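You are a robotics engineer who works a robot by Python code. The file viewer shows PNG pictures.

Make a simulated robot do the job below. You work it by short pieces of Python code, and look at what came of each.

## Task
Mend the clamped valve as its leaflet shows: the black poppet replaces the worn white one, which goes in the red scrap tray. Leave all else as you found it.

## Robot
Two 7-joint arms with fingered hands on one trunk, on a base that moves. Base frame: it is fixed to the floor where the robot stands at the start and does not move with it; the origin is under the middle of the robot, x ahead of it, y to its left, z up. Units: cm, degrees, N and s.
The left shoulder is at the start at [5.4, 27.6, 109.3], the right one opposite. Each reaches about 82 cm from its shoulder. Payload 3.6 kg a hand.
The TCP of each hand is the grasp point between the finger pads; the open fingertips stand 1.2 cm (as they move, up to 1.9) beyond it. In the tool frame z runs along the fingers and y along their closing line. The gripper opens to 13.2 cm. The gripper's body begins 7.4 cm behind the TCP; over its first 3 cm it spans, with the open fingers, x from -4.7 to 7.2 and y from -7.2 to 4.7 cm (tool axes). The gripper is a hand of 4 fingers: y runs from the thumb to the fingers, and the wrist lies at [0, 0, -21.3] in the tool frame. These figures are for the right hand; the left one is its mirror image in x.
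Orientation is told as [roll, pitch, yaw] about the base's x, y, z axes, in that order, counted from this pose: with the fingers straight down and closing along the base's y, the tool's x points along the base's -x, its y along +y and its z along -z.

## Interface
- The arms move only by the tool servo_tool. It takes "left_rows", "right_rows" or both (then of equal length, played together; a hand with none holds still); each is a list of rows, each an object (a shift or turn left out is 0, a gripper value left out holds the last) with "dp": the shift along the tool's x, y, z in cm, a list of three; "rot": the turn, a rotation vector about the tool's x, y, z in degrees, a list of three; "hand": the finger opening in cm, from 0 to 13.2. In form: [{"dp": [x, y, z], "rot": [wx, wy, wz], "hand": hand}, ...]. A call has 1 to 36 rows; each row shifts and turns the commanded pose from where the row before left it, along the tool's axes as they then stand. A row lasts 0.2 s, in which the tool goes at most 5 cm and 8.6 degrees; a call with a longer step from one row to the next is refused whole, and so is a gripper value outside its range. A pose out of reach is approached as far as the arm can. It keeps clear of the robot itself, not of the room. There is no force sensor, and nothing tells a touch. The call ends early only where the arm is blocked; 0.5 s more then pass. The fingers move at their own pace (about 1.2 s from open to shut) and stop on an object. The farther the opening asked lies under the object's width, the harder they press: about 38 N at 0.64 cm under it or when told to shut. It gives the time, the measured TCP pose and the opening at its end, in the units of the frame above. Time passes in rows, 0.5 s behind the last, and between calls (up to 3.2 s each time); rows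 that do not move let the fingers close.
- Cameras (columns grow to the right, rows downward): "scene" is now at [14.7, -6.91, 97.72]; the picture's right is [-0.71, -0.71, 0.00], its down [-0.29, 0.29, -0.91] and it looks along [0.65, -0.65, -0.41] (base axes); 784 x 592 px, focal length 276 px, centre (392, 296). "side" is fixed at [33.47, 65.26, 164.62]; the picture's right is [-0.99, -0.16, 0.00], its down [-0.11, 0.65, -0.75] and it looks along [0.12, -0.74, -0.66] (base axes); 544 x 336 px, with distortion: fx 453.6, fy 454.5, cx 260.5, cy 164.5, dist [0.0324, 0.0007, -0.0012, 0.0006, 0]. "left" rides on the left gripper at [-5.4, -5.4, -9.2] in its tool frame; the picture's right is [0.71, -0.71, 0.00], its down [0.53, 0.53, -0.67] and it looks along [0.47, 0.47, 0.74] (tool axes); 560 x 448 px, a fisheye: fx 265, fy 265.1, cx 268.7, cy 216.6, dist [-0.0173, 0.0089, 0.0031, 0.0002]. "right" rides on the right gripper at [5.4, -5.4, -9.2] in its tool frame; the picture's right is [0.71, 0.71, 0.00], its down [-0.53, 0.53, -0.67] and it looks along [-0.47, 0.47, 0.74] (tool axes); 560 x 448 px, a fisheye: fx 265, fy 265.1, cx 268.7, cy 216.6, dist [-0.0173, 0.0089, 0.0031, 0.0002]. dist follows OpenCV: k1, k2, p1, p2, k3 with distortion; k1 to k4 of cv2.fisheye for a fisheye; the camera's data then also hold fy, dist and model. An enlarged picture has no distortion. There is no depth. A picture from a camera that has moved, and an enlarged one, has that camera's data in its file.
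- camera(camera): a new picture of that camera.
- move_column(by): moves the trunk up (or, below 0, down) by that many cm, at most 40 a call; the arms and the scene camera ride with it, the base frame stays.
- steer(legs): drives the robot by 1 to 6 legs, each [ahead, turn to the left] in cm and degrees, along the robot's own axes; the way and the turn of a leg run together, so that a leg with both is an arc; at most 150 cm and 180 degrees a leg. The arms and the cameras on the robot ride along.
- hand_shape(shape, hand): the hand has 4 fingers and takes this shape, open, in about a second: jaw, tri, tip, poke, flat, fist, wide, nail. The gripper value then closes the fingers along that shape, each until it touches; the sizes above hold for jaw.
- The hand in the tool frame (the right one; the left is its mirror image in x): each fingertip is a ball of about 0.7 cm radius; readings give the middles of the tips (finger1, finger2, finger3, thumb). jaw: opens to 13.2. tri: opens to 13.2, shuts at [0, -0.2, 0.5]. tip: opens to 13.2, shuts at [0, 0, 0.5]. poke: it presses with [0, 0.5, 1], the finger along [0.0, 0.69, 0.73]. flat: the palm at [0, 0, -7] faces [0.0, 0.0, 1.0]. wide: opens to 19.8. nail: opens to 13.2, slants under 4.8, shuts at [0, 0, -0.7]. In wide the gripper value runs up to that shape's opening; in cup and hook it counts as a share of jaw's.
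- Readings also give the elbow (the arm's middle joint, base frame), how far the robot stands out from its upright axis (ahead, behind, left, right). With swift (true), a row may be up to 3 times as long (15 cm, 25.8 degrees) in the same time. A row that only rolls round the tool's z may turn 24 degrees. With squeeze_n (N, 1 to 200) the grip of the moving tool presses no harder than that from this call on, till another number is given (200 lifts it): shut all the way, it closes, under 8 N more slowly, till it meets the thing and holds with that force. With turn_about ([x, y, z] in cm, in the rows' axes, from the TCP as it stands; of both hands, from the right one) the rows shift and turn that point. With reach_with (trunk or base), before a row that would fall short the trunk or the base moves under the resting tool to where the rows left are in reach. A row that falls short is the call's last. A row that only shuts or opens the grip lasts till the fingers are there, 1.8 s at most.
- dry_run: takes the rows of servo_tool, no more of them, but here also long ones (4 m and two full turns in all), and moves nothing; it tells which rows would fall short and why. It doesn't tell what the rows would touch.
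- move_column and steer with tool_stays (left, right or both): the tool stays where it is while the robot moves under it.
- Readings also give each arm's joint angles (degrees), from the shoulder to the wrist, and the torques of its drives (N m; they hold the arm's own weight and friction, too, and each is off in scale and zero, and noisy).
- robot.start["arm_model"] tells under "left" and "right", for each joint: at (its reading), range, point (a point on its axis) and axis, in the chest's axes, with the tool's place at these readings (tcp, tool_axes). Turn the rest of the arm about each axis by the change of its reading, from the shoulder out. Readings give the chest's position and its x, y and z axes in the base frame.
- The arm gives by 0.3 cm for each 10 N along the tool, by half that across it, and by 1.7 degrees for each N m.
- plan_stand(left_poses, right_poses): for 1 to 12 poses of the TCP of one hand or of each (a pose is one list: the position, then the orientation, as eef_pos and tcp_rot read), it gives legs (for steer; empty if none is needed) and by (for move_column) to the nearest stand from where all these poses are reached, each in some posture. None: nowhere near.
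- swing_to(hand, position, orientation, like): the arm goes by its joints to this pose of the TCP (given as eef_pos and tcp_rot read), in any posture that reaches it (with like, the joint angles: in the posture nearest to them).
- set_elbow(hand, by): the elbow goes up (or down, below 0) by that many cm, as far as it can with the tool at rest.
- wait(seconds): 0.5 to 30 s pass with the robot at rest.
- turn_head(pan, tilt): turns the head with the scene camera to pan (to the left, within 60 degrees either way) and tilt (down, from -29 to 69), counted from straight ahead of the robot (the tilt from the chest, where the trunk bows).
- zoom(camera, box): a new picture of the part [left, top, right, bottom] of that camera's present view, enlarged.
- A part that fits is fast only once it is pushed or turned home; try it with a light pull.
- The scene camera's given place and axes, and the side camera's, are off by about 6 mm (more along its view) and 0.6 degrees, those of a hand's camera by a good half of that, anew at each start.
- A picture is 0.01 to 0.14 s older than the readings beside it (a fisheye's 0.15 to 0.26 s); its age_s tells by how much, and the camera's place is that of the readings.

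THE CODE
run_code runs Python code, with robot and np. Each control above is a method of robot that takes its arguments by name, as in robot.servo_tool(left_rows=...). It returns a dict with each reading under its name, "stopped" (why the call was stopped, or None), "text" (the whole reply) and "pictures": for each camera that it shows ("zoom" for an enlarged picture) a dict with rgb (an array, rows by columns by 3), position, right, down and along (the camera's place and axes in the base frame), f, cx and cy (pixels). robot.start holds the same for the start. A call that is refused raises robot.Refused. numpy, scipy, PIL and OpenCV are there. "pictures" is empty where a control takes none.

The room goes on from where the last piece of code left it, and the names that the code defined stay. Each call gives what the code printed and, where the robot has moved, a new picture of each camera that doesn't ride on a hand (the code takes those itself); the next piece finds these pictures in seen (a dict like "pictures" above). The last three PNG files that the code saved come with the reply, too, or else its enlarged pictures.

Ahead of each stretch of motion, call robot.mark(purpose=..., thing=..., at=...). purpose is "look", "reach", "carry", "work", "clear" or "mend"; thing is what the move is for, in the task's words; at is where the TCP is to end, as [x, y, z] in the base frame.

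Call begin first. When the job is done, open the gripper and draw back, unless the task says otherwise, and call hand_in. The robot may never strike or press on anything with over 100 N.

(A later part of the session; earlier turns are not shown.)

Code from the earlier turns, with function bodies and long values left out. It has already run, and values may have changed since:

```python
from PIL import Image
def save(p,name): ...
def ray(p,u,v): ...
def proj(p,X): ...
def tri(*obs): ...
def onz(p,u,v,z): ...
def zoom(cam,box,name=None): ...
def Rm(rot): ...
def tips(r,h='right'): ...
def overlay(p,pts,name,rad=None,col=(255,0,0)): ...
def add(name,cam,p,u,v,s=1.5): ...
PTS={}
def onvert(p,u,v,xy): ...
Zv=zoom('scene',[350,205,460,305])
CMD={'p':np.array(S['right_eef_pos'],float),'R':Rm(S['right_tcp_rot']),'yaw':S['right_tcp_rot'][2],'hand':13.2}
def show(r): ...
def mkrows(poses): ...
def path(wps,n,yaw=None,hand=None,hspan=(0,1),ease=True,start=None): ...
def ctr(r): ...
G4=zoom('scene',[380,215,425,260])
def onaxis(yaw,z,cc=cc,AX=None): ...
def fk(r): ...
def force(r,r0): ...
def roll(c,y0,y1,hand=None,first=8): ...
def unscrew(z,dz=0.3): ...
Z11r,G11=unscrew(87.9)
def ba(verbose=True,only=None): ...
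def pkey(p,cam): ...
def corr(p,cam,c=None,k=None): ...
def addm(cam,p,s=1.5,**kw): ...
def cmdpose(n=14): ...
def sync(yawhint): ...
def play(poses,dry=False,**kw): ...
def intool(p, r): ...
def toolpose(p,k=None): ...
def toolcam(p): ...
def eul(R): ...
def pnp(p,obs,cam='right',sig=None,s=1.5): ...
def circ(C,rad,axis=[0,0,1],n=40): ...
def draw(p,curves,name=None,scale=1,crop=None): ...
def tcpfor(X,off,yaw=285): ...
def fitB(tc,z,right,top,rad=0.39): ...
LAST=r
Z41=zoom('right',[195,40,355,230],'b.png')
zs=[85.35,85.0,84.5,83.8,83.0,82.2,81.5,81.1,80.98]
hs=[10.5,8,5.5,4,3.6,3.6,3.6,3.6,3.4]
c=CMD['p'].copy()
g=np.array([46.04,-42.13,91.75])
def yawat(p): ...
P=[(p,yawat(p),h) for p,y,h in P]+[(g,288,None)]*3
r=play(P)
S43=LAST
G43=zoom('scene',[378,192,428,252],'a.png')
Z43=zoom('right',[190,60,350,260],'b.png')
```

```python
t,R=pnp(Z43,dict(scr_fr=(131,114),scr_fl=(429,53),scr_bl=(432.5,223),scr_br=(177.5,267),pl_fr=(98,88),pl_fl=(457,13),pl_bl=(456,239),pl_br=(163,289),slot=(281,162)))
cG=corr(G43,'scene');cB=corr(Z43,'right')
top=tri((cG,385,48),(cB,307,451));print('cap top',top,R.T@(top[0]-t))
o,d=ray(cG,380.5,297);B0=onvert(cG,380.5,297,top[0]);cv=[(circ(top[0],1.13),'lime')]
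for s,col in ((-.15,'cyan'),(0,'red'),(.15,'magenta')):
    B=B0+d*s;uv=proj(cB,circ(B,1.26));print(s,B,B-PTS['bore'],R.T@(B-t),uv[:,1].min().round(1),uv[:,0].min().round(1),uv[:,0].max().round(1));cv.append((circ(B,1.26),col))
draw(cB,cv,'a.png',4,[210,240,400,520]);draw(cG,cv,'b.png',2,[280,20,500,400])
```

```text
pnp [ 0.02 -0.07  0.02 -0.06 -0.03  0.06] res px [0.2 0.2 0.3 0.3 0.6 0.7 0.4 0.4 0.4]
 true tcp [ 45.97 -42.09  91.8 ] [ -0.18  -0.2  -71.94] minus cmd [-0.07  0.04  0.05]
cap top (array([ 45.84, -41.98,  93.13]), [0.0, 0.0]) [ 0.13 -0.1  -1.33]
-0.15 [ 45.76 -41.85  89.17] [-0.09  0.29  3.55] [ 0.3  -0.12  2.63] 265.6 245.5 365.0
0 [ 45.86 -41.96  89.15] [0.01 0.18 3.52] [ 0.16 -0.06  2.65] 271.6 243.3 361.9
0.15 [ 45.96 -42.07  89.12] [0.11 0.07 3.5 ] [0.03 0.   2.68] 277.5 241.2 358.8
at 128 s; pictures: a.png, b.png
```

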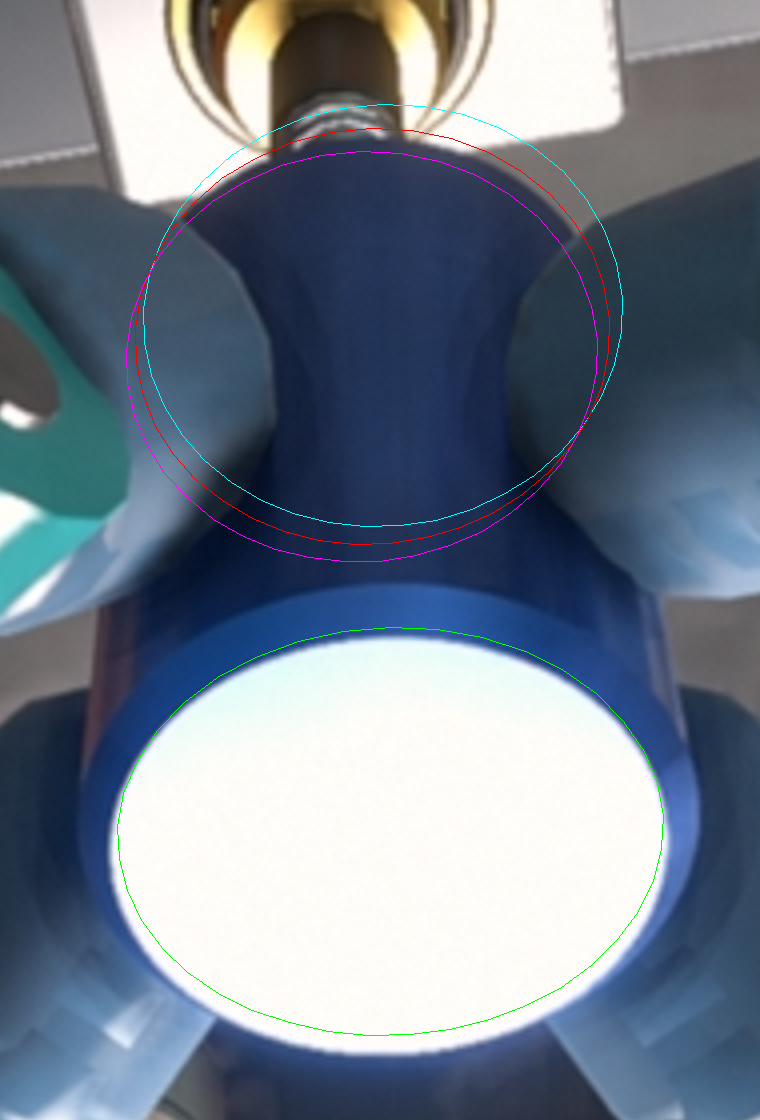

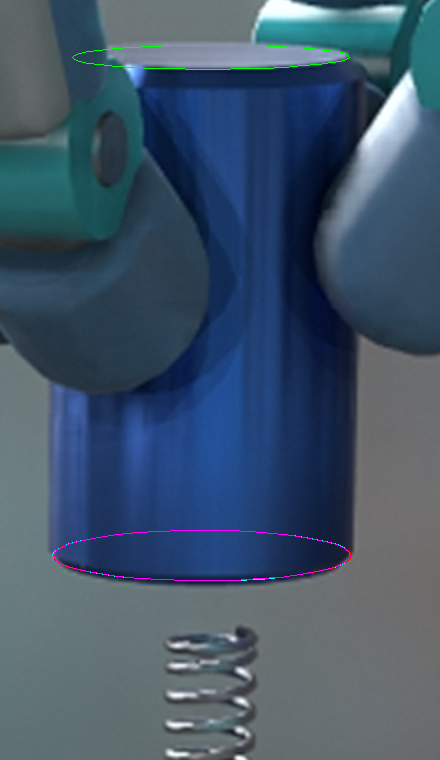

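```python
b=CMD['p'][:2]+[-0.07,-0.15]
r=play([(np.r_[b,z],288,None) for z in (91.6,91.3,90.9,90.4,89.9,89.4,89.0,88.7,88.6,88.6,88.6)]);S44=LAST
G44=zoom('scene',[380,212,425,258],'a.png');Z44=zoom('right',[190,60,350,260],'b.png');print(force(LAST,S43))
```

```text
t 129.9 stopped None pos [45.9, -42.28, 88.5] rot [-0.2, -0.1, -71.9] open 3.07
 tips [[1.58, -0.05, 0.32], [-0.02, 1.62, 0.28], [-1.72, -0.08, 0.31], [-0.05, -1.81, 0.31]]
 q [57.3, 78.9, -46.1, 99.5, -90.0, 94.3, -165.1] tau [15.07, 6.72, 3.73, -0.05, 0.03, 0.2, 0.03] elbow [20.22, -55.31, 107.65] chest [1.53, 0.09, 107.19]
 cmd [ 45.97 -42.28  88.6 ] 288 base [0.47, -0.19, -0.1]
[ 0.05 -0.07 -0.46]
at 130 s; pictures: scene, side, a.png, b.png
```

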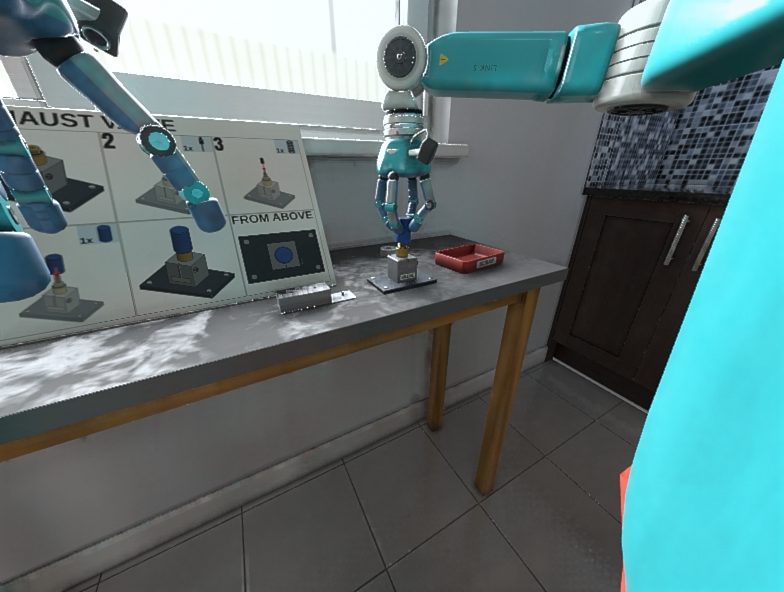

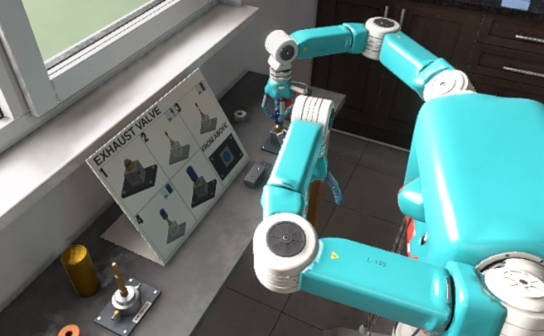

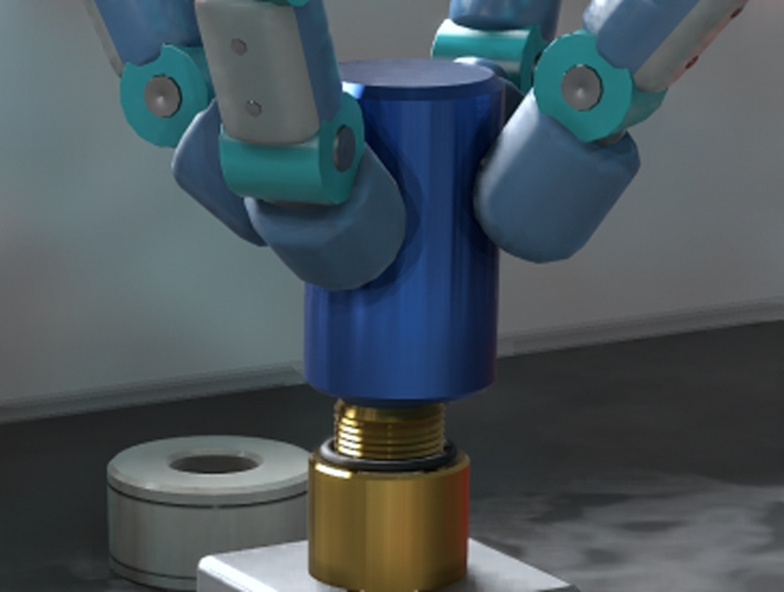

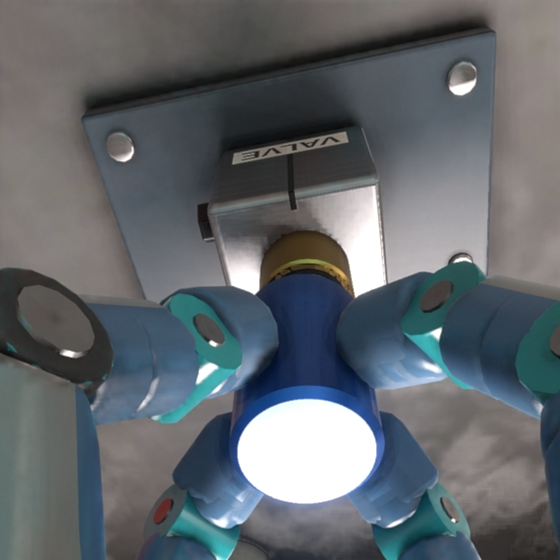

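```python
t,R=pnp(Z44,dict(scr_fr=(120,147),scr_fl=(462.5,78),pl_fr=(82,118),pl_fl=(496,32),slot=(294,209)))
cG=corr(G44,'scene');cB=corr(Z44,'right')
M=t+R@np.array([0.11,-0.04,2.66]);print('mouth',M,M-PTS['bore'],proj(cG,M),proj(cG,np.r_[PTS['bore'][:2],M[2]]))
top=tri((cG,404,75),(cB,307,451));print('cap top',top,R.T@(top[0]-t))
print(onvert(cG,399.5,383,PTS['bore'])-PTS['bore'],onvert(cG,389,430,PTS['bore'])-PTS['bore'])
```

```text
pnp [-0.09 -0.1  -0.11 -0.05  0.06 -0.07] res px [0.5 0.3 0.2 1.1 0.5]
 true tcp [ 45.85 -42.35  88.52] [ -0.16  -0.19 -72.08] minus cmd [-0.12 -0.07 -0.08]
mouth [ 45.78 -42.27  85.86] [-0.08 -0.13  0.23] [[401.48 378.72]] [[390.62 379.46]]
cap top (array([ 45.76, -42.26,  89.81]), [0.02, 0.02]) [ 0.12 -0.06 -1.3 ]
[-0.09 -0.08  0.19] [ 0.01  0.01 -0.45]
at 130 s; pictures: none, as the robot has not moved
```

```python
b=CMD['p'][:2]+[0.06,0.10]
r=play([(np.r_[b,z],288,None) for z in (88.58,88.52,88.4,88.25,88.1,88.0,87.95,87.95,87.95)]);S45=LAST
G45=zoom('scene',[380,215,425,260]);Z45=zoom('right',[190,60,350,260],'b.png');print(force(LAST,S44),ctr(LAST))
Image.fromarray(np.hstack([G11['rgb'][:,150:640],G45['rgb'][:,150:640]])).save('a.png')
```

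```text
t 132.2 stopped None pos [45.98, -42.17, 88.14] rot [-0.2, -0.1, -71.9] open 3.07
 tips [[1.58, -0.05, 0.32], [-0.02, 1.63, 0.18], [-1.72, -0.08, 0.31], [-0.05, -1.81, 0.31]]
 q [57.1, 78.5, -46.4, 99.4, -90.5, 93.9, -164.9] tau [13.63, 5.31, 3.28, 0.4, 0.49, -0.12, 0.04] elbow [20.37, -55.32, 107.68] chest [1.51, 0.08, 107.19]
 cmd [ 46.03 -42.18  87.95] 288 base [0.47, -0.19, -0.1]
[-0.08 -2.59  2.74] (array([-0.07, -0.09,  0.28]), array([ 45.92, -42.27,  87.86]), (np.float64(1.9), np.float64(2.04)))
at 132 s; pictures: scene, side, b.png, a.png
```

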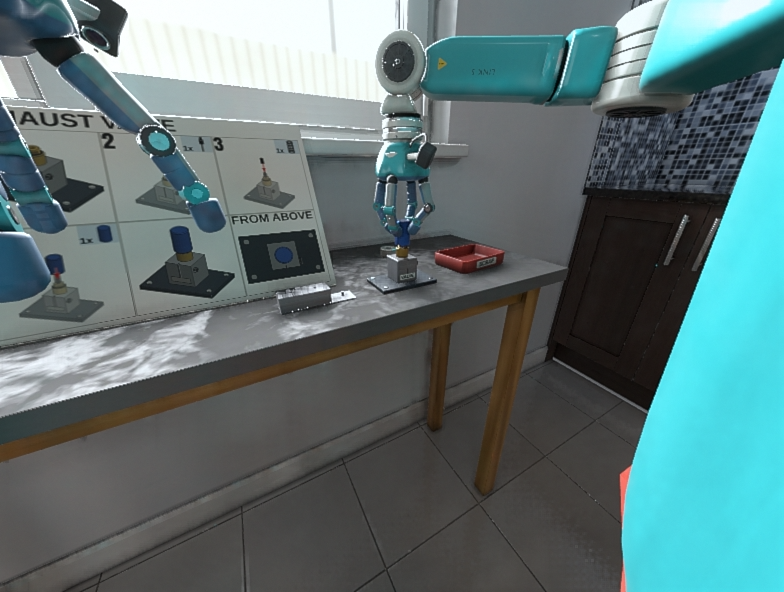

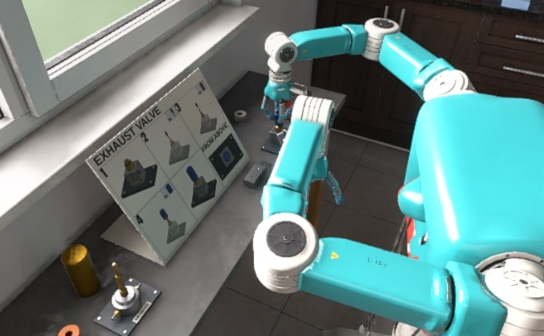

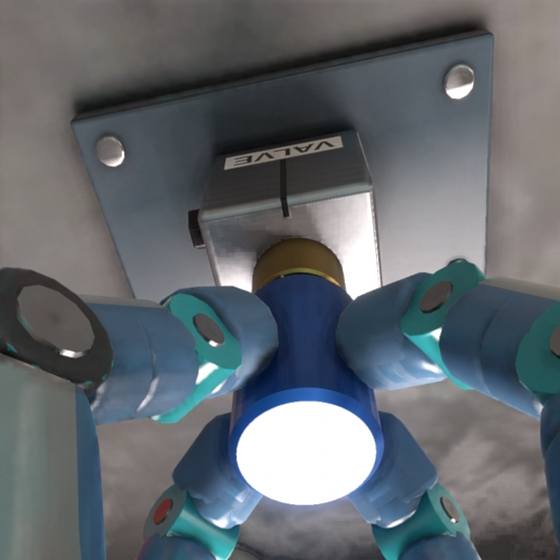

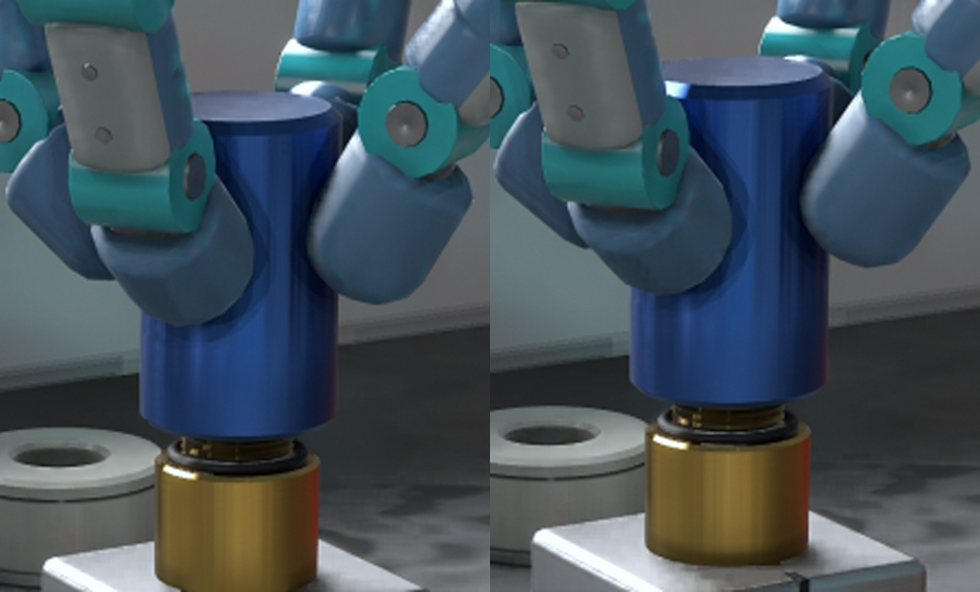

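```python
robot.mark(purpose='work',thing='blue cap (screw on)',at=[45.93,-42.2,87.85])
AX=np.array([45.93,-42.2])
r=play(roll(np.r_[AX,87.85],288,-42));S46=LAST;print(force(LAST,S44),ctr(LAST))
G46=zoom('scene',[380,215,425,260]);Z46=zoom('right',[190,60,350,260],'b.png')
Image.fromarray(np.hstack([G45['rgb'][:,150:640],G46['rgb'][:,150:640]])).save('a.png')
```

```text
t 135.9 stopped None pos [46.0, -42.11, 87.92] rot [-0.1, -0.2, -42.2] open 3.02
 tips [[1.58, -0.05, 0.32], [-0.02, 1.63, 0.18], [-1.62, 0.06, 0.27], [-0.05, -1.81, 0.31]]
 q [54.7, 77.4, -42.9, 99.6, -91.9, 95.3, 165.4] tau [11.87, 6.7, 2.82, 0.3, 0.34, 0.45, 0.03] elbow [20.2, -55.8, 106.77] chest [1.53, 0.11, 107.19]
 cmd [ 45.93 -42.2   87.85] -42.0 base [0.47, -0.19, -0.1]
[ 1.79 -0.53  3.31] (array([-0.02, -0.09,  0.27]), array([ 45.95, -42.19,  87.65]), (np.float64(1.8000000000000003), np.float64(2.04)))
at 136 s; pictures: scene, side, b.png, a.png
```

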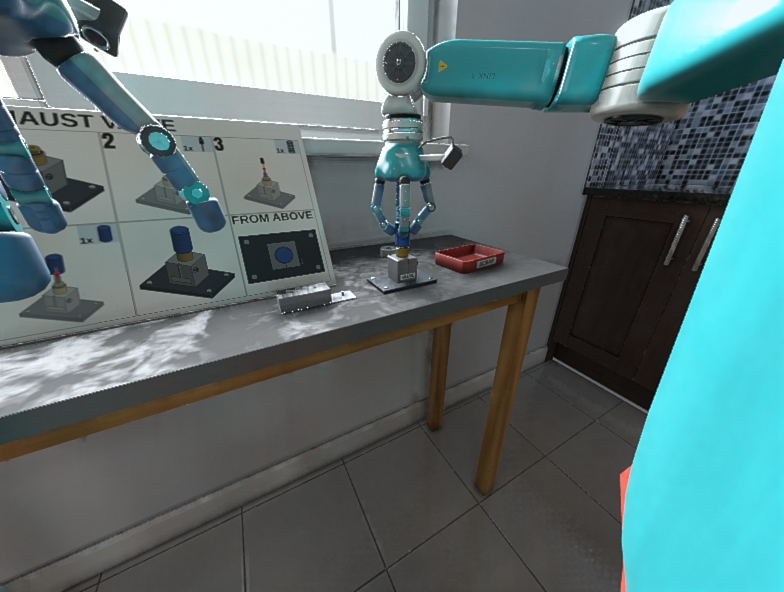

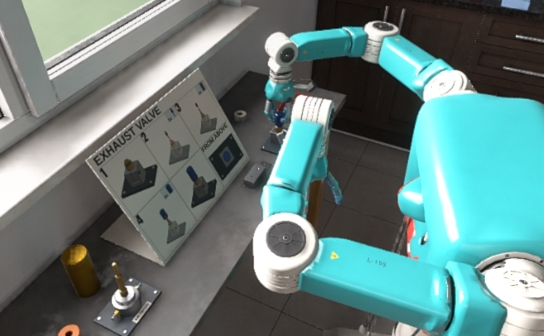

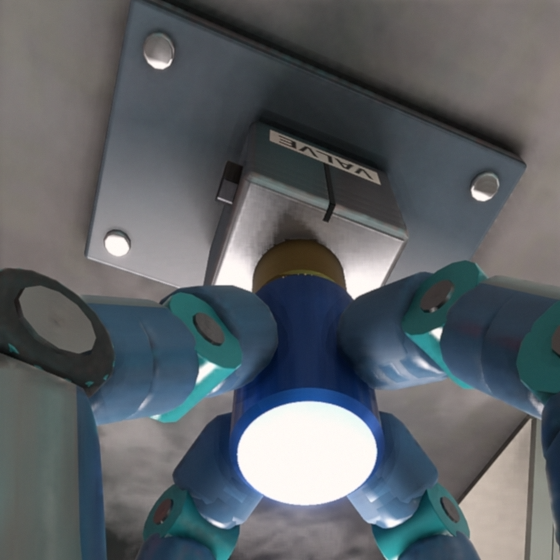

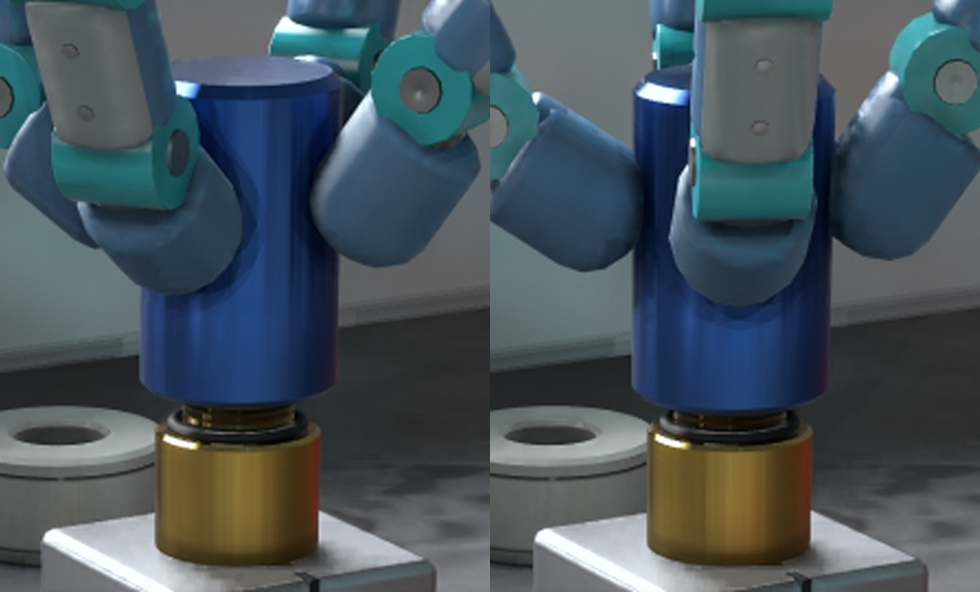

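```python
def regrip(z,sq=15):
    c0=CMD['p'].copy();c=np.r_[AX,z]
    return play([(c0,CMD['yaw'],3.7)]+roll(c,CMD['yaw'],288)+[(c,288,0.0)],squeeze_n=sq)
Gs=[]
for z in (87.85,87.76):
    regrip(z);print(ctr(LAST),force(LAST,S44))
    r=play(roll(np.r_[AX,z-0.12],288,-42));print(ctr(LAST),force(LAST,S44))
    Gs.append(zoom('scene',[380,215,425,260]))
Image.fromarray(np.hstack([g['rgb'][:,150:640] for g in Gs])).save('a.png')
```

```text
t 141.2 stopped None pos [45.86, -42.16, 87.78] rot [-0.1, -0.1, -72.1] open 2.24
 tips [[1.73, 0.02, 0.48], [-0.04, 1.62, 0.53], [-1.83, 0.03, 0.49], [0.01, -1.65, 0.51]]
 q [55.7, 78.1, -44.8, 99.7, -91.1, 94.4, -164.7] tau [14.29, 6.63, 3.86, 0.14, 0.06, -0.04, 0.04] elbow [19.85, -55.04, 107.07] chest [1.54, 0.08, 107.19]
 cmd [ 45.93 -42.2   87.85] 288 base [0.47, -0.19, -0.1]
(array([-0.05, -0.01,  0.5 ]), array([ 45.86, -42.21,  87.28]), (np.float64(2.16), np.float64(1.87))) [-0.85 -0.72  0.84]
t 144.9 stopped None pos [45.85, -42.12, 87.65] rot [-0.2, 0.0, -42.3] open 2.13
 tips [[1.53, 0.02, 0.54], [0.06, 1.59, 0.51], [-1.83, -0.05, 0.48], [-0.04, -1.59, 0.59]]
 q [55.2, 77.9, -44.2, 99.6, -91.3, 94.6, 165.5] tau [14.55, 5.45, 3.34, 0.42, 0.62, 0.0, 0.08] elbow [20.11, -55.4, 106.9] chest [1.52, 0.07, 107.15]
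 cmd [ 45.93 -42.2   87.73] -42.0 base [0.47, -0.19, -0.1]
(array([-0.15,  0.  ,  0.53]), array([ 45.96, -42.22,  87.12]), (np.float64(1.9600000000000004), np.float64(1.7800000000000002))) [ 0.72 -2.81  1.48]
t 150.6 stopped None pos [45.82, -42.09, 87.65] rot [-0.2, 0.0, -71.9] open 2.06
 tips [[1.58, 0.0, 0.6], [0.0, 1.59, 0.48], [-1.86, -0.01, 0.54], [0.0, -1.67, 0.49]]
 q [56.0, 78.1, -45.3, 99.5, -90.9, 94.1, -164.9] tau [14.77, 6.79, 3.74, 0.22, -0.23, 0.03, 0.04] elbow [20.1, -55.05, 107.22] chest [1.53, 0.09, 107.15]
 cmd [ 45.93 -42.2   87.76] 288 base [0.47, -0.19, -0.1]
(array([-0.14, -0.04,  0.53]), array([ 45.82, -42.24,  87.12]), (np.float64(2.0400000000000005), np.float64(1.8599999999999999))) [-1.31  0.55  0.79]
t 154.3 stopped None pos [45.81, -42.22, 87.62] rot [-0.3, 0.1, -42.0] open 2.12
 tips [[1.63, -0.01, 0.52], [0.0, 1.59, 0.48], [-1.76, 0.0, 0.47], [0.0, -1.67, 0.49]]
 q [53.6, 76.9, -42.4, 99.4, -92.4, 95.4, 165.0] tau [14.76, 7.6, 3.51, -0.11, -0.56, 0.49, 0.03] elbow [19.96, -55.09, 106.32] chest [1.49, -0.03, 107.38]
 cmd [ 45.93 -42.2   87.64] -42.0 base [0.47, -0.19, -0.1]
(array([-0.07, -0.04,  0.49]), array([ 45.83, -42.29,  87.13]), (np.float64(1.9899999999999998), np.float64(1.8599999999999999))) [-0.35  3.    0.28]
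at 154 s; pictures: scene, side, a.png
```

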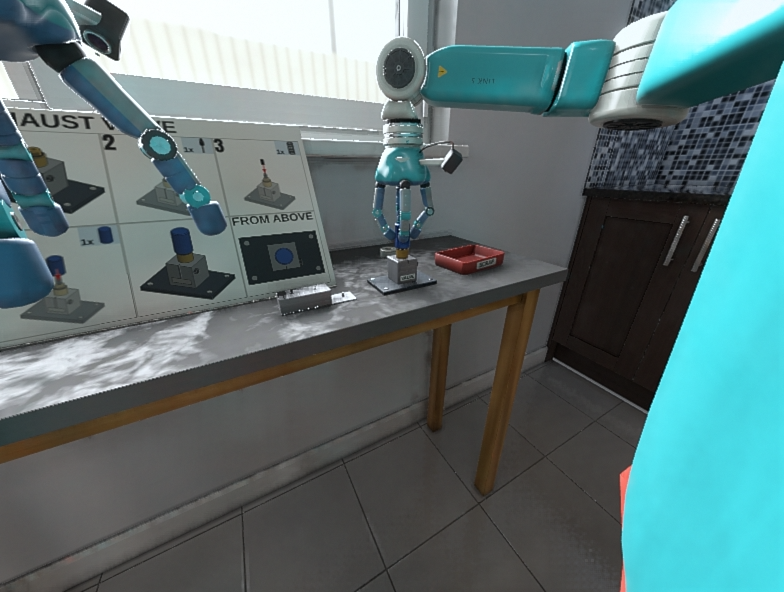

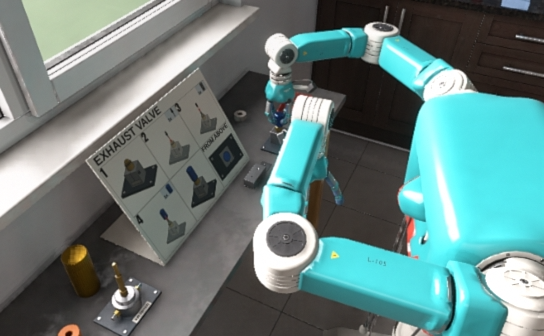

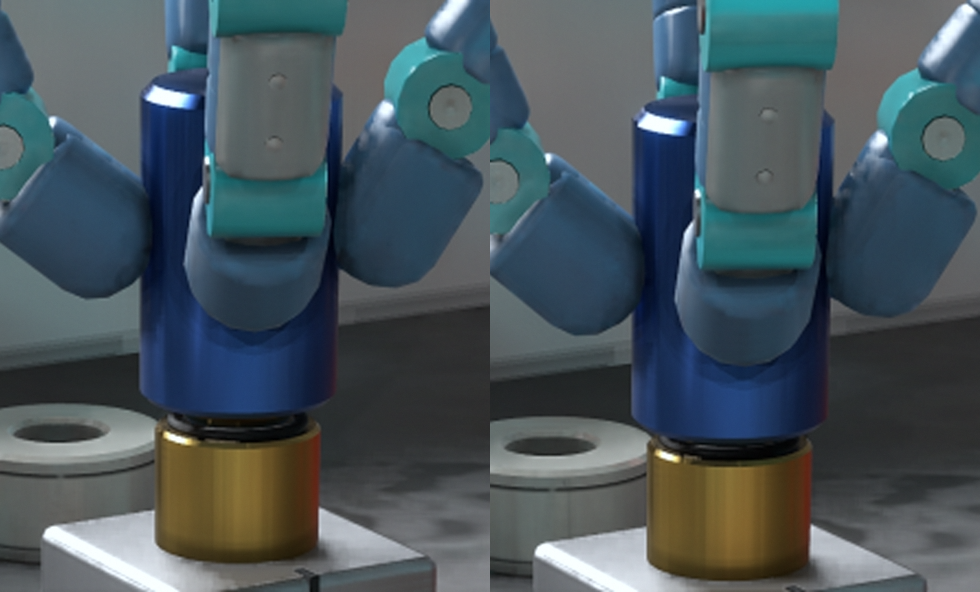

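```python
regrip(87.68);print(ctr(LAST),force(LAST,S44))
r=play(roll(np.r_[AX,87.57],288,20));print(ctr(LAST),force(LAST,S44))
if abs(r['right_joint torques'][6])<0.15:
    r=play([(CMD['p'],y,None) for y in (8,-6,-20,-33,-42)]);print(ctr(LAST),force(LAST,S44))
G48=zoom('scene',[380,215,425,260])
Image.fromarray(np.hstack([G4['rgb'][:,150:640],G48['rgb'][:,150:640]])).save('a.png')
```

```text
t 160.5 stopped None pos [45.86, -42.22, 87.65] rot [0.0, 0.1, -72.3] open 2.19
 tips [[1.63, 0.01, 0.43], [0.0, 1.59, 0.48], [-1.76, 0.0, 0.47], [0.0, -1.67, 0.49]]
 q [55.2, 77.8, -44.8, 99.5, -91.3, 93.9, -164.8] tau [17.13, 6.66, 4.61, 0.29, 0.46, 0.13, 0.02] elbow [19.84, -55.19, 107.32] chest [1.5, -0.08, 107.37]
 cmd [ 45.93 -42.2   87.68] 288 base [0.47, -0.19, -0.1]
(array([-0.07, -0.04,  0.47]), array([ 45.84, -42.29,  87.18]), (np.float64(1.9899999999999998), np.float64(1.8599999999999999))) [ 0.82 -1.85 -3.53]
t 163.6 stopped None pos [45.82, -42.26, 87.59] rot [-0.3, -0.1, 19.9] open 2.17
 tips [[1.63, 0.01, 0.43], [0.0, 1.59, 0.48], [-1.76, 0.0, 0.47], [0.0, -1.67, 0.49]]
 q [53.8, 77.2, -43.1, 99.8, -92.6, 94.6, 103.4] tau [16.82, 6.83, 4.2, 0.37, 0.23, -0.18, -0.02] elbow [20.19, -55.23, 106.45] chest [1.47, -0.07, 107.47]
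 cmd [ 45.93 -42.2   87.57] 20.0 base [0.47, -0.19, -0.1]
(array([-0.07, -0.04,  0.47]), array([ 45.9 , -42.28,  87.12]), (np.float64(1.9899999999999998), np.float64(1.8599999999999999))) [-0.96 -1.76 -1.64]
t 165.0 stopped None pos [45.94, -42.17, 87.44] rot [0.0, 0.1, -42.2] open 2.15
 tips [[1.63, 0.01, 0.43], [0.0, 1.59, 0.48], [-1.76, 0.0, 0.47], [0.0, -1.67, 0.49]]
 q [53.2, 76.6, -42.0, 99.3, -92.7, 95.2, 165.1] tau [16.13, 6.78, 4.5, 0.76, 0.46, -0.42, 0.06] elbow [20.25, -55.27, 106.19] chest [1.46, -0.08, 107.47]
 cmd [ 45.93 -42.2   87.57] -42 base [0.47, -0.19, -0.1]
(array([-0.07, -0.04,  0.47]), array([ 45.96, -42.24,  86.97]), (np.float64(1.9899999999999998), np.float64(1.8599999999999999))) [-1.32 -3.24 -1.47]
at 165 s; pictures: scene, side, a.png
```

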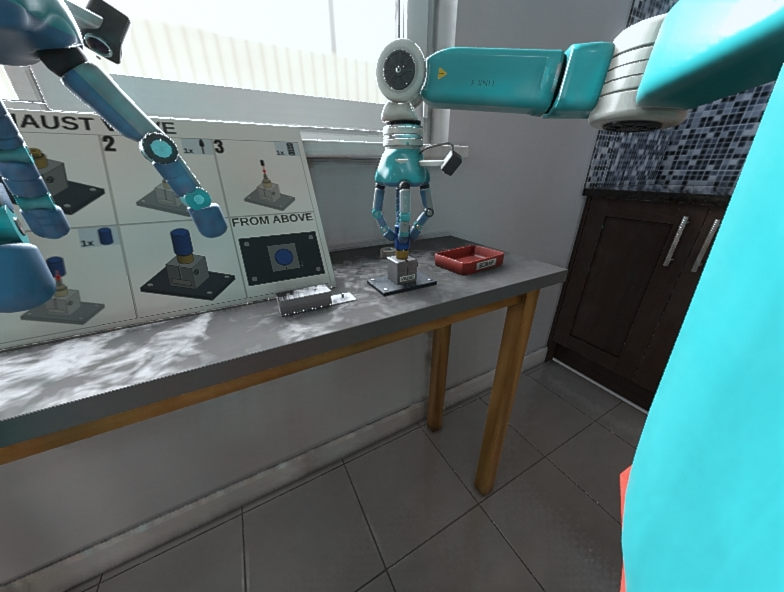

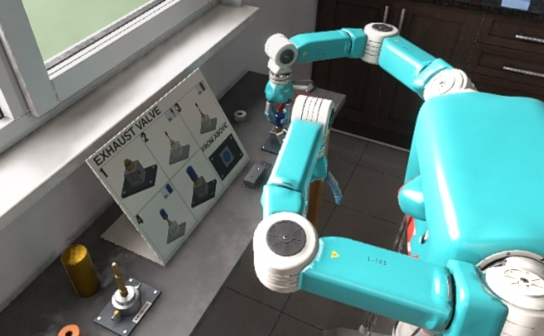

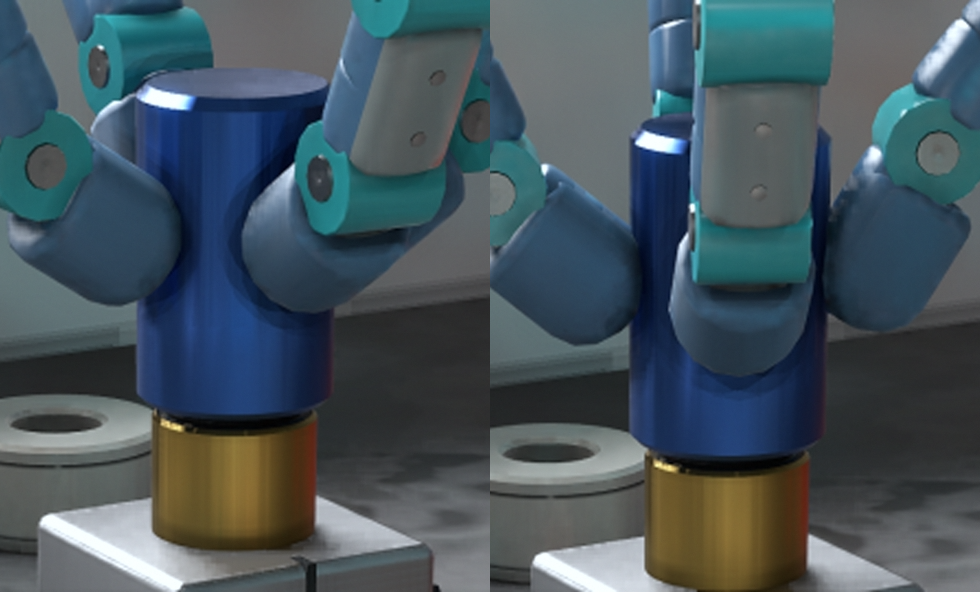

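```python
robot.mark(purpose='work',thing='blue cap (tighten)',at=[45.9,-42.25,87.55])
c0=CMD['p'].copy();AX=np.array([45.9,-42.25]);c=np.r_[AX,87.58]
r=play([(c0,-42,3.7)]+roll(c,-42,150)+[(c,150,0.0)],squeeze_n=30);print(ctr(LAST),force(LAST,S44))
r=play([(c,y,None) for y in (142,128,112,96,84,76)]);print(ctr(LAST),force(LAST,S44))
G49=zoom('scene',[380,215,425,260],'a.png');Z49=zoom('right',[190,60,350,260],'b.png')
```

```text
t 170.0 stopped None pos [45.93, -42.1, 87.55] rot [0.1, -0.1, 149.8] open 2.09
 tips [[1.75, 0.09, 0.36], [0.04, 1.69, 0.41], [-1.57, -0.05, 0.51], [-0.02, -1.52, 0.53]]
 q [54.5, 77.3, -43.9, 99.4, -91.9, 94.3, -26.7] tau [14.11, 8.24, 3.85, -0.38, -0.49, 0.14, -0.07] elbow [20.33, -55.42, 106.99] chest [1.47, -0.03, 107.47]
 cmd [ 45.9  -42.25  87.58] 150 base [0.47, -0.19, -0.1]
(array([0.09, 0.08, 0.45]), array([ 45.96, -42.22,  87.1 ]), (np.float64(1.9200000000000004), np.float64(1.81))) [-1.54  1.92  0.59]
t 171.7 stopped None pos [45.98, -42.28, 87.51] rot [-0.1, 0.0, 75.5] open 2.09
 tips [[1.53, 0.05, 0.39], [0.04, 1.69, 0.41], [-1.57, -0.05, 0.51], [-0.02, -1.52, 0.53]]
 q [53.7, 77.2, -42.8, 99.5, -92.3, 94.6, 47.3] tau [14.68, 9.06, 3.95, -0.08, 0.03, 1.22, 0.07] elbow [20.22, -55.53, 107.05] chest [1.47, -0.1, 107.49]
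 cmd [ 45.9  -42.25  87.58] 76 base [0.47, -0.19, -0.1]
(array([-0.02,  0.08,  0.46]), array([ 45.9 , -42.24,  87.05]), (np.float64(1.7000000000000002), np.float64(1.81))) [ 4.04  2.62 -3.28]
at 172 s; pictures: scene, side, a.png, b.png
```

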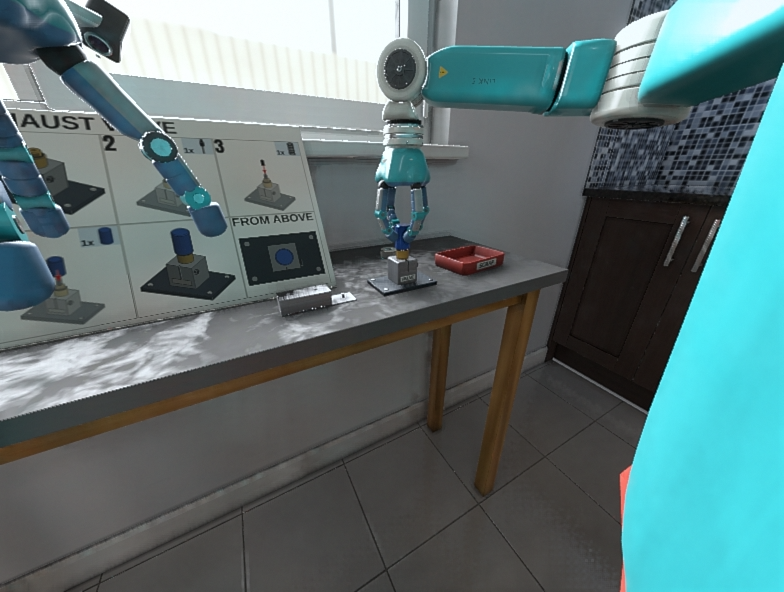

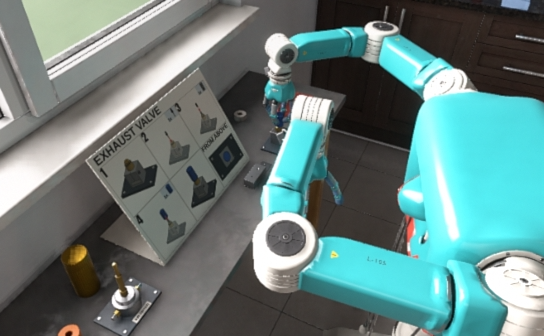

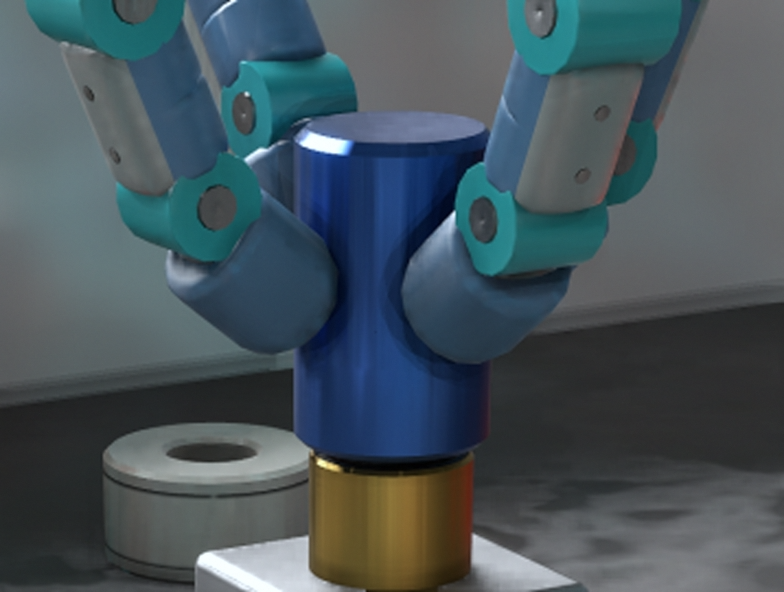

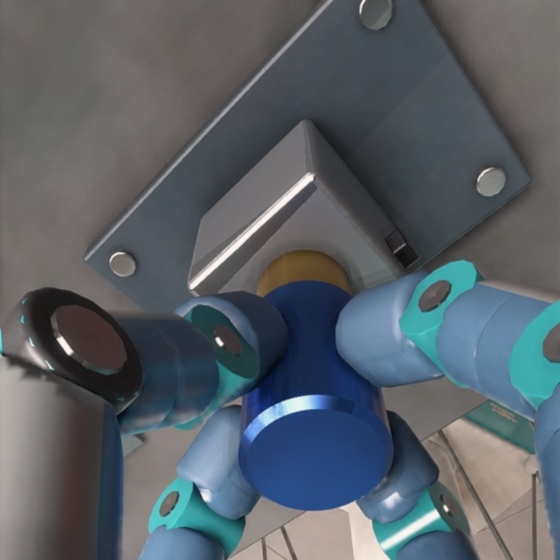

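```python
import io,contextlib
c=CMD['p']+[0.08,0.05,0]
y=CMD['yaw']
for k in range(5):
    with contextlib.redirect_stdout(io.StringIO()):
        r=play([(c,y-7,None),(c,y-14,None)])
    y-=14
    print(y,r['right_tcp_rot'],r['right_joint torques'],r['right_fingertips'],r['stopped'])
    if r['right_joint torques'][6]>0.25 or r['stopped']: break
G50=zoom('scene',[380,215,425,260],'a.png');Z50=zoom('right',[190,60,350,260],'b.png')
```

```text
62 [0.3, -0.1, 62.0] [16.55, 6.59, 3.98, 0.4, 0.21, -0.06, 0.02] [[1.73, 0.03, 0.39], [-0.04, 1.66, 0.53], [-1.53, -0.03, 0.51], [-0.02, -1.52, 0.53]] None
48 [-0.1, 0.1, 48.1] [16.54, 6.28, 4.34, 0.2, 0.24, 0.02, 0.05] [[1.73, 0.03, 0.39], [-0.04, 1.66, 0.53], [-1.53, -0.03, 0.51], [-0.02, -1.52, 0.53]] None
34 [0.1, 0.0, 34.3] [16.15, 6.24, 4.23, 0.36, 0.33, -0.24, 0.15] [[1.73, 0.03, 0.39], [0.06, 1.72, 0.38], [-1.53, -0.03, 0.51], [-0.02, -1.52, 0.53]] None
20 [0.1, -0.1, 20.5] [15.39, 6.39, 4.14, 0.43, 0.38, -0.41, 0.26] [[1.73, 0.03, 0.39], [0.06, 1.72, 0.38], [-1.53, -0.03, 0.51], [-0.02, -1.52, 0.53]] None
at 175 s; pictures: scene, side, a.png, b.png
```

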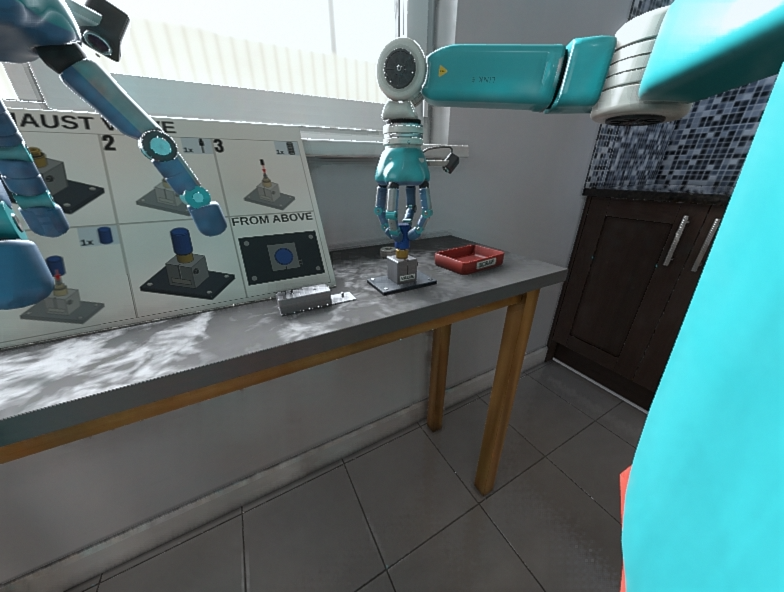

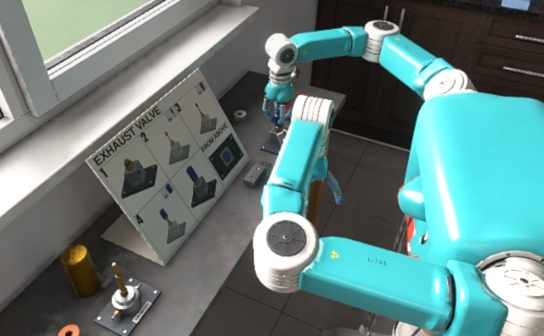

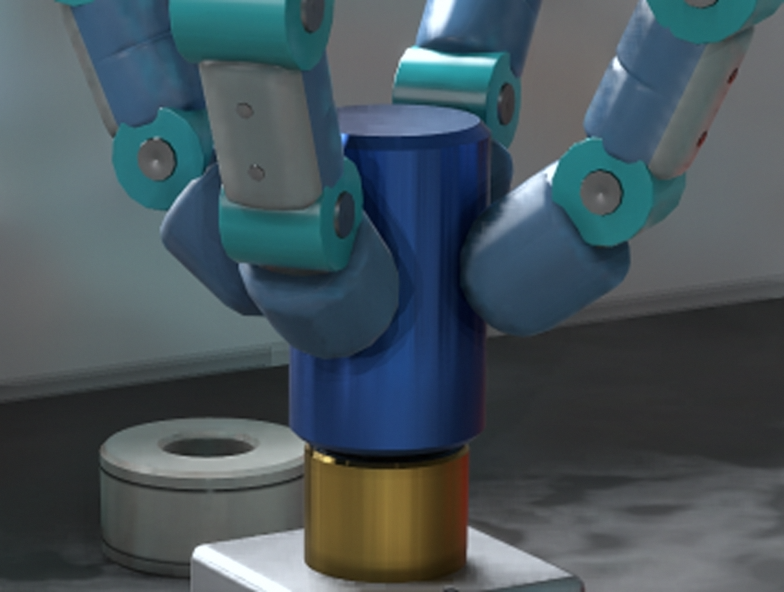

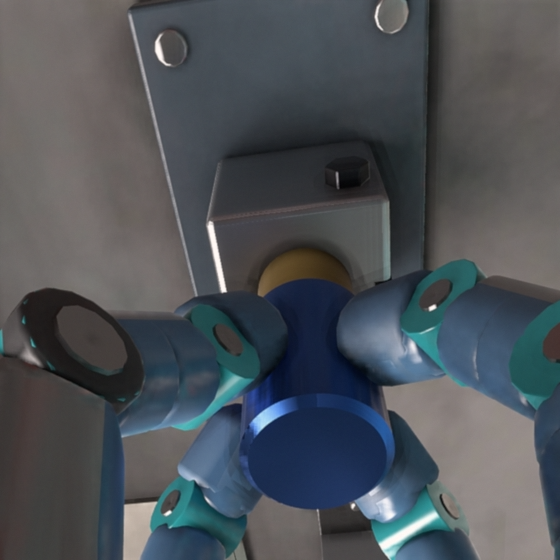

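```python
c=CMD['p'].copy();y=CMD['yaw']
for k in range(2):
    with contextlib.redirect_stdout(io.StringIO()):
        r=play([(c,y-4,None),(c,y-8,None),(c,y-8,None)])
    y-=8
    print(y,r['right_tcp_rot'],r['right_joint torques'],r['right_fingertips'],r['stopped'])
    if r['right_joint torques'][6]>0.42 or r['stopped']: break
G51=zoom('scene',[380,215,425,260],'a.png');Z51=zoom('right',[190,60,350,260],'b.png')
```

```text
12 [-0.2, -0.1, 13.1] [15.12, 6.8, 4.3, 0.36, 0.52, -0.32, 0.45] [[1.73, 0.03, 0.39], [0.07, 1.56, 0.4], [-1.53, -0.03, 0.51], [-0.02, -1.52, 0.53]] None
at 176 s; pictures: scene, side, a.png, b.png
```

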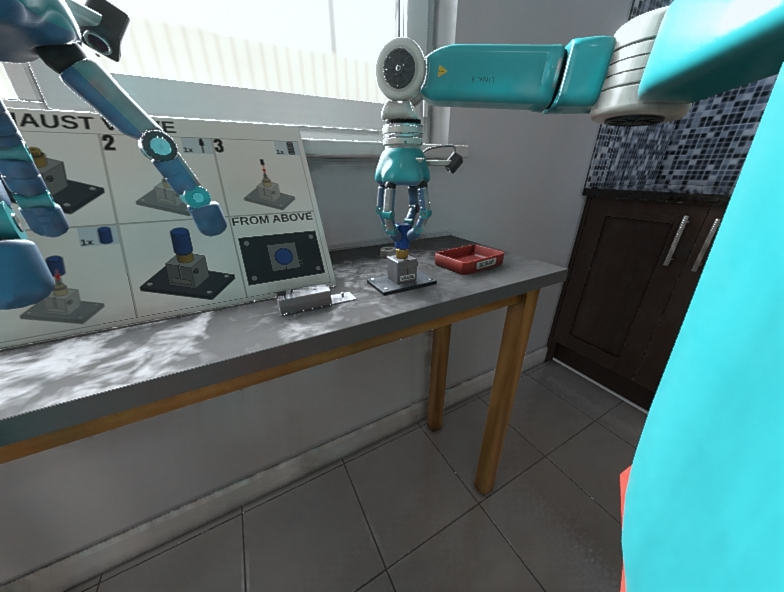

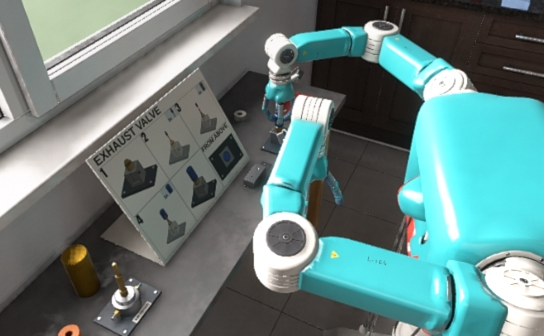

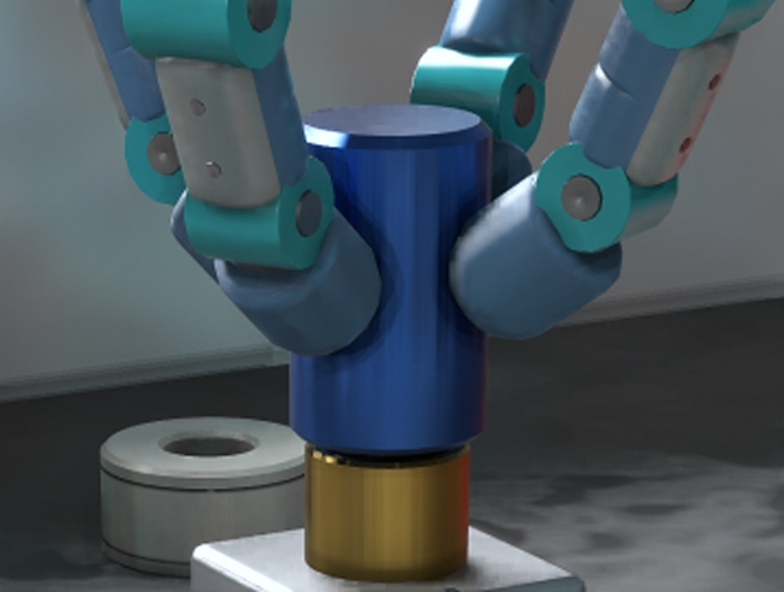

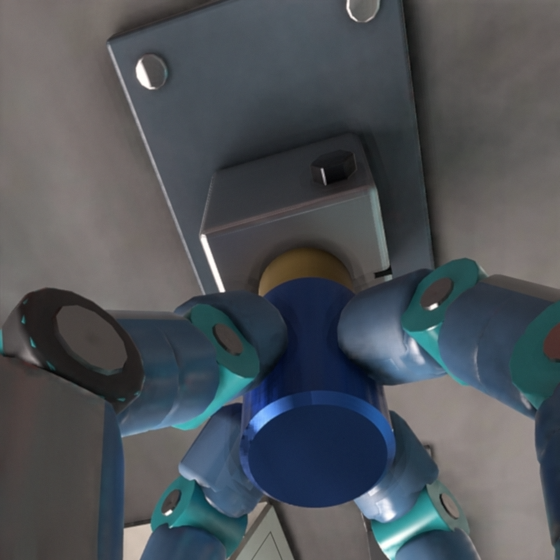

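```python
robot.mark(purpose='clear',thing='blue cap of the valve',at=[34,-36,98.5])
c=CMD['p'].copy()
r=play([(c,13,4.5)],squeeze_n=200)
P=path([c+[0,0,3.8],[42.5,-40.5,96],[34,-36,98.5]],11,yaw=0,hand=13.2,hspan=(0.25,0.9))+[(np.array([34,-36,98.5]),0,13.2)]
r=play(P)
F1=zoom('scene',[350,205,460,305]);Image.fromarray(np.hstack([Zv['rgb'][:,150:620],F1['rgb'][:,150:620]])).save('a.png')
F2=zoom('scene',[265,205,520,330],'b.png')
F3=zoom('side',[230,70,330,195],'c.png')
```

```text
t 177.9 stopped None pos [45.87, -42.1, 87.39] rot [-0.2, 0.0, 13.1] open 4.62
 tips [[2.88, 0.01, 0.51], [-0.08, 2.91, 0.48], [-2.94, -0.04, 0.48], [0.07, -2.93, 0.44]]
 q [54.6, 77.5, -44.1, 99.7, -92.0, 94.1, 110.3] tau [14.04, 7.45, 3.67, 0.26, -0.06, 0.19, 0.02] elbow [20.22, -55.37, 107.02] chest [1.46, -0.06, 107.35]
 cmd [ 45.98 -42.2   87.58] 13 base [0.47, -0.19, -0.1]
t 180.7 stopped None pos [34.02, -36.04, 98.5] rot [0.1, 0.1, 0.0] open 13.2
 tips [[7.34, 0.03, 0.62], [-0.01, 7.32, 0.56], [-7.3, 0.0, 0.58], [-0.02, -7.35, 0.51]]
 q [60.0, 92.1, -33.7, 127.2, -71.1, 100.3, 144.0] tau [9.78, 5.08, 2.81, -1.64, 0.04, 0.31, 0.0] elbow [15.15, -56.97, 113.77] chest [1.46, -0.06, 107.35]
 cmd [ 34.  -36.   98.5] 0 base [0.47, -0.19, -0.1]
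at 181 s; pictures: scene, side, a.png, b.png, c.png
```

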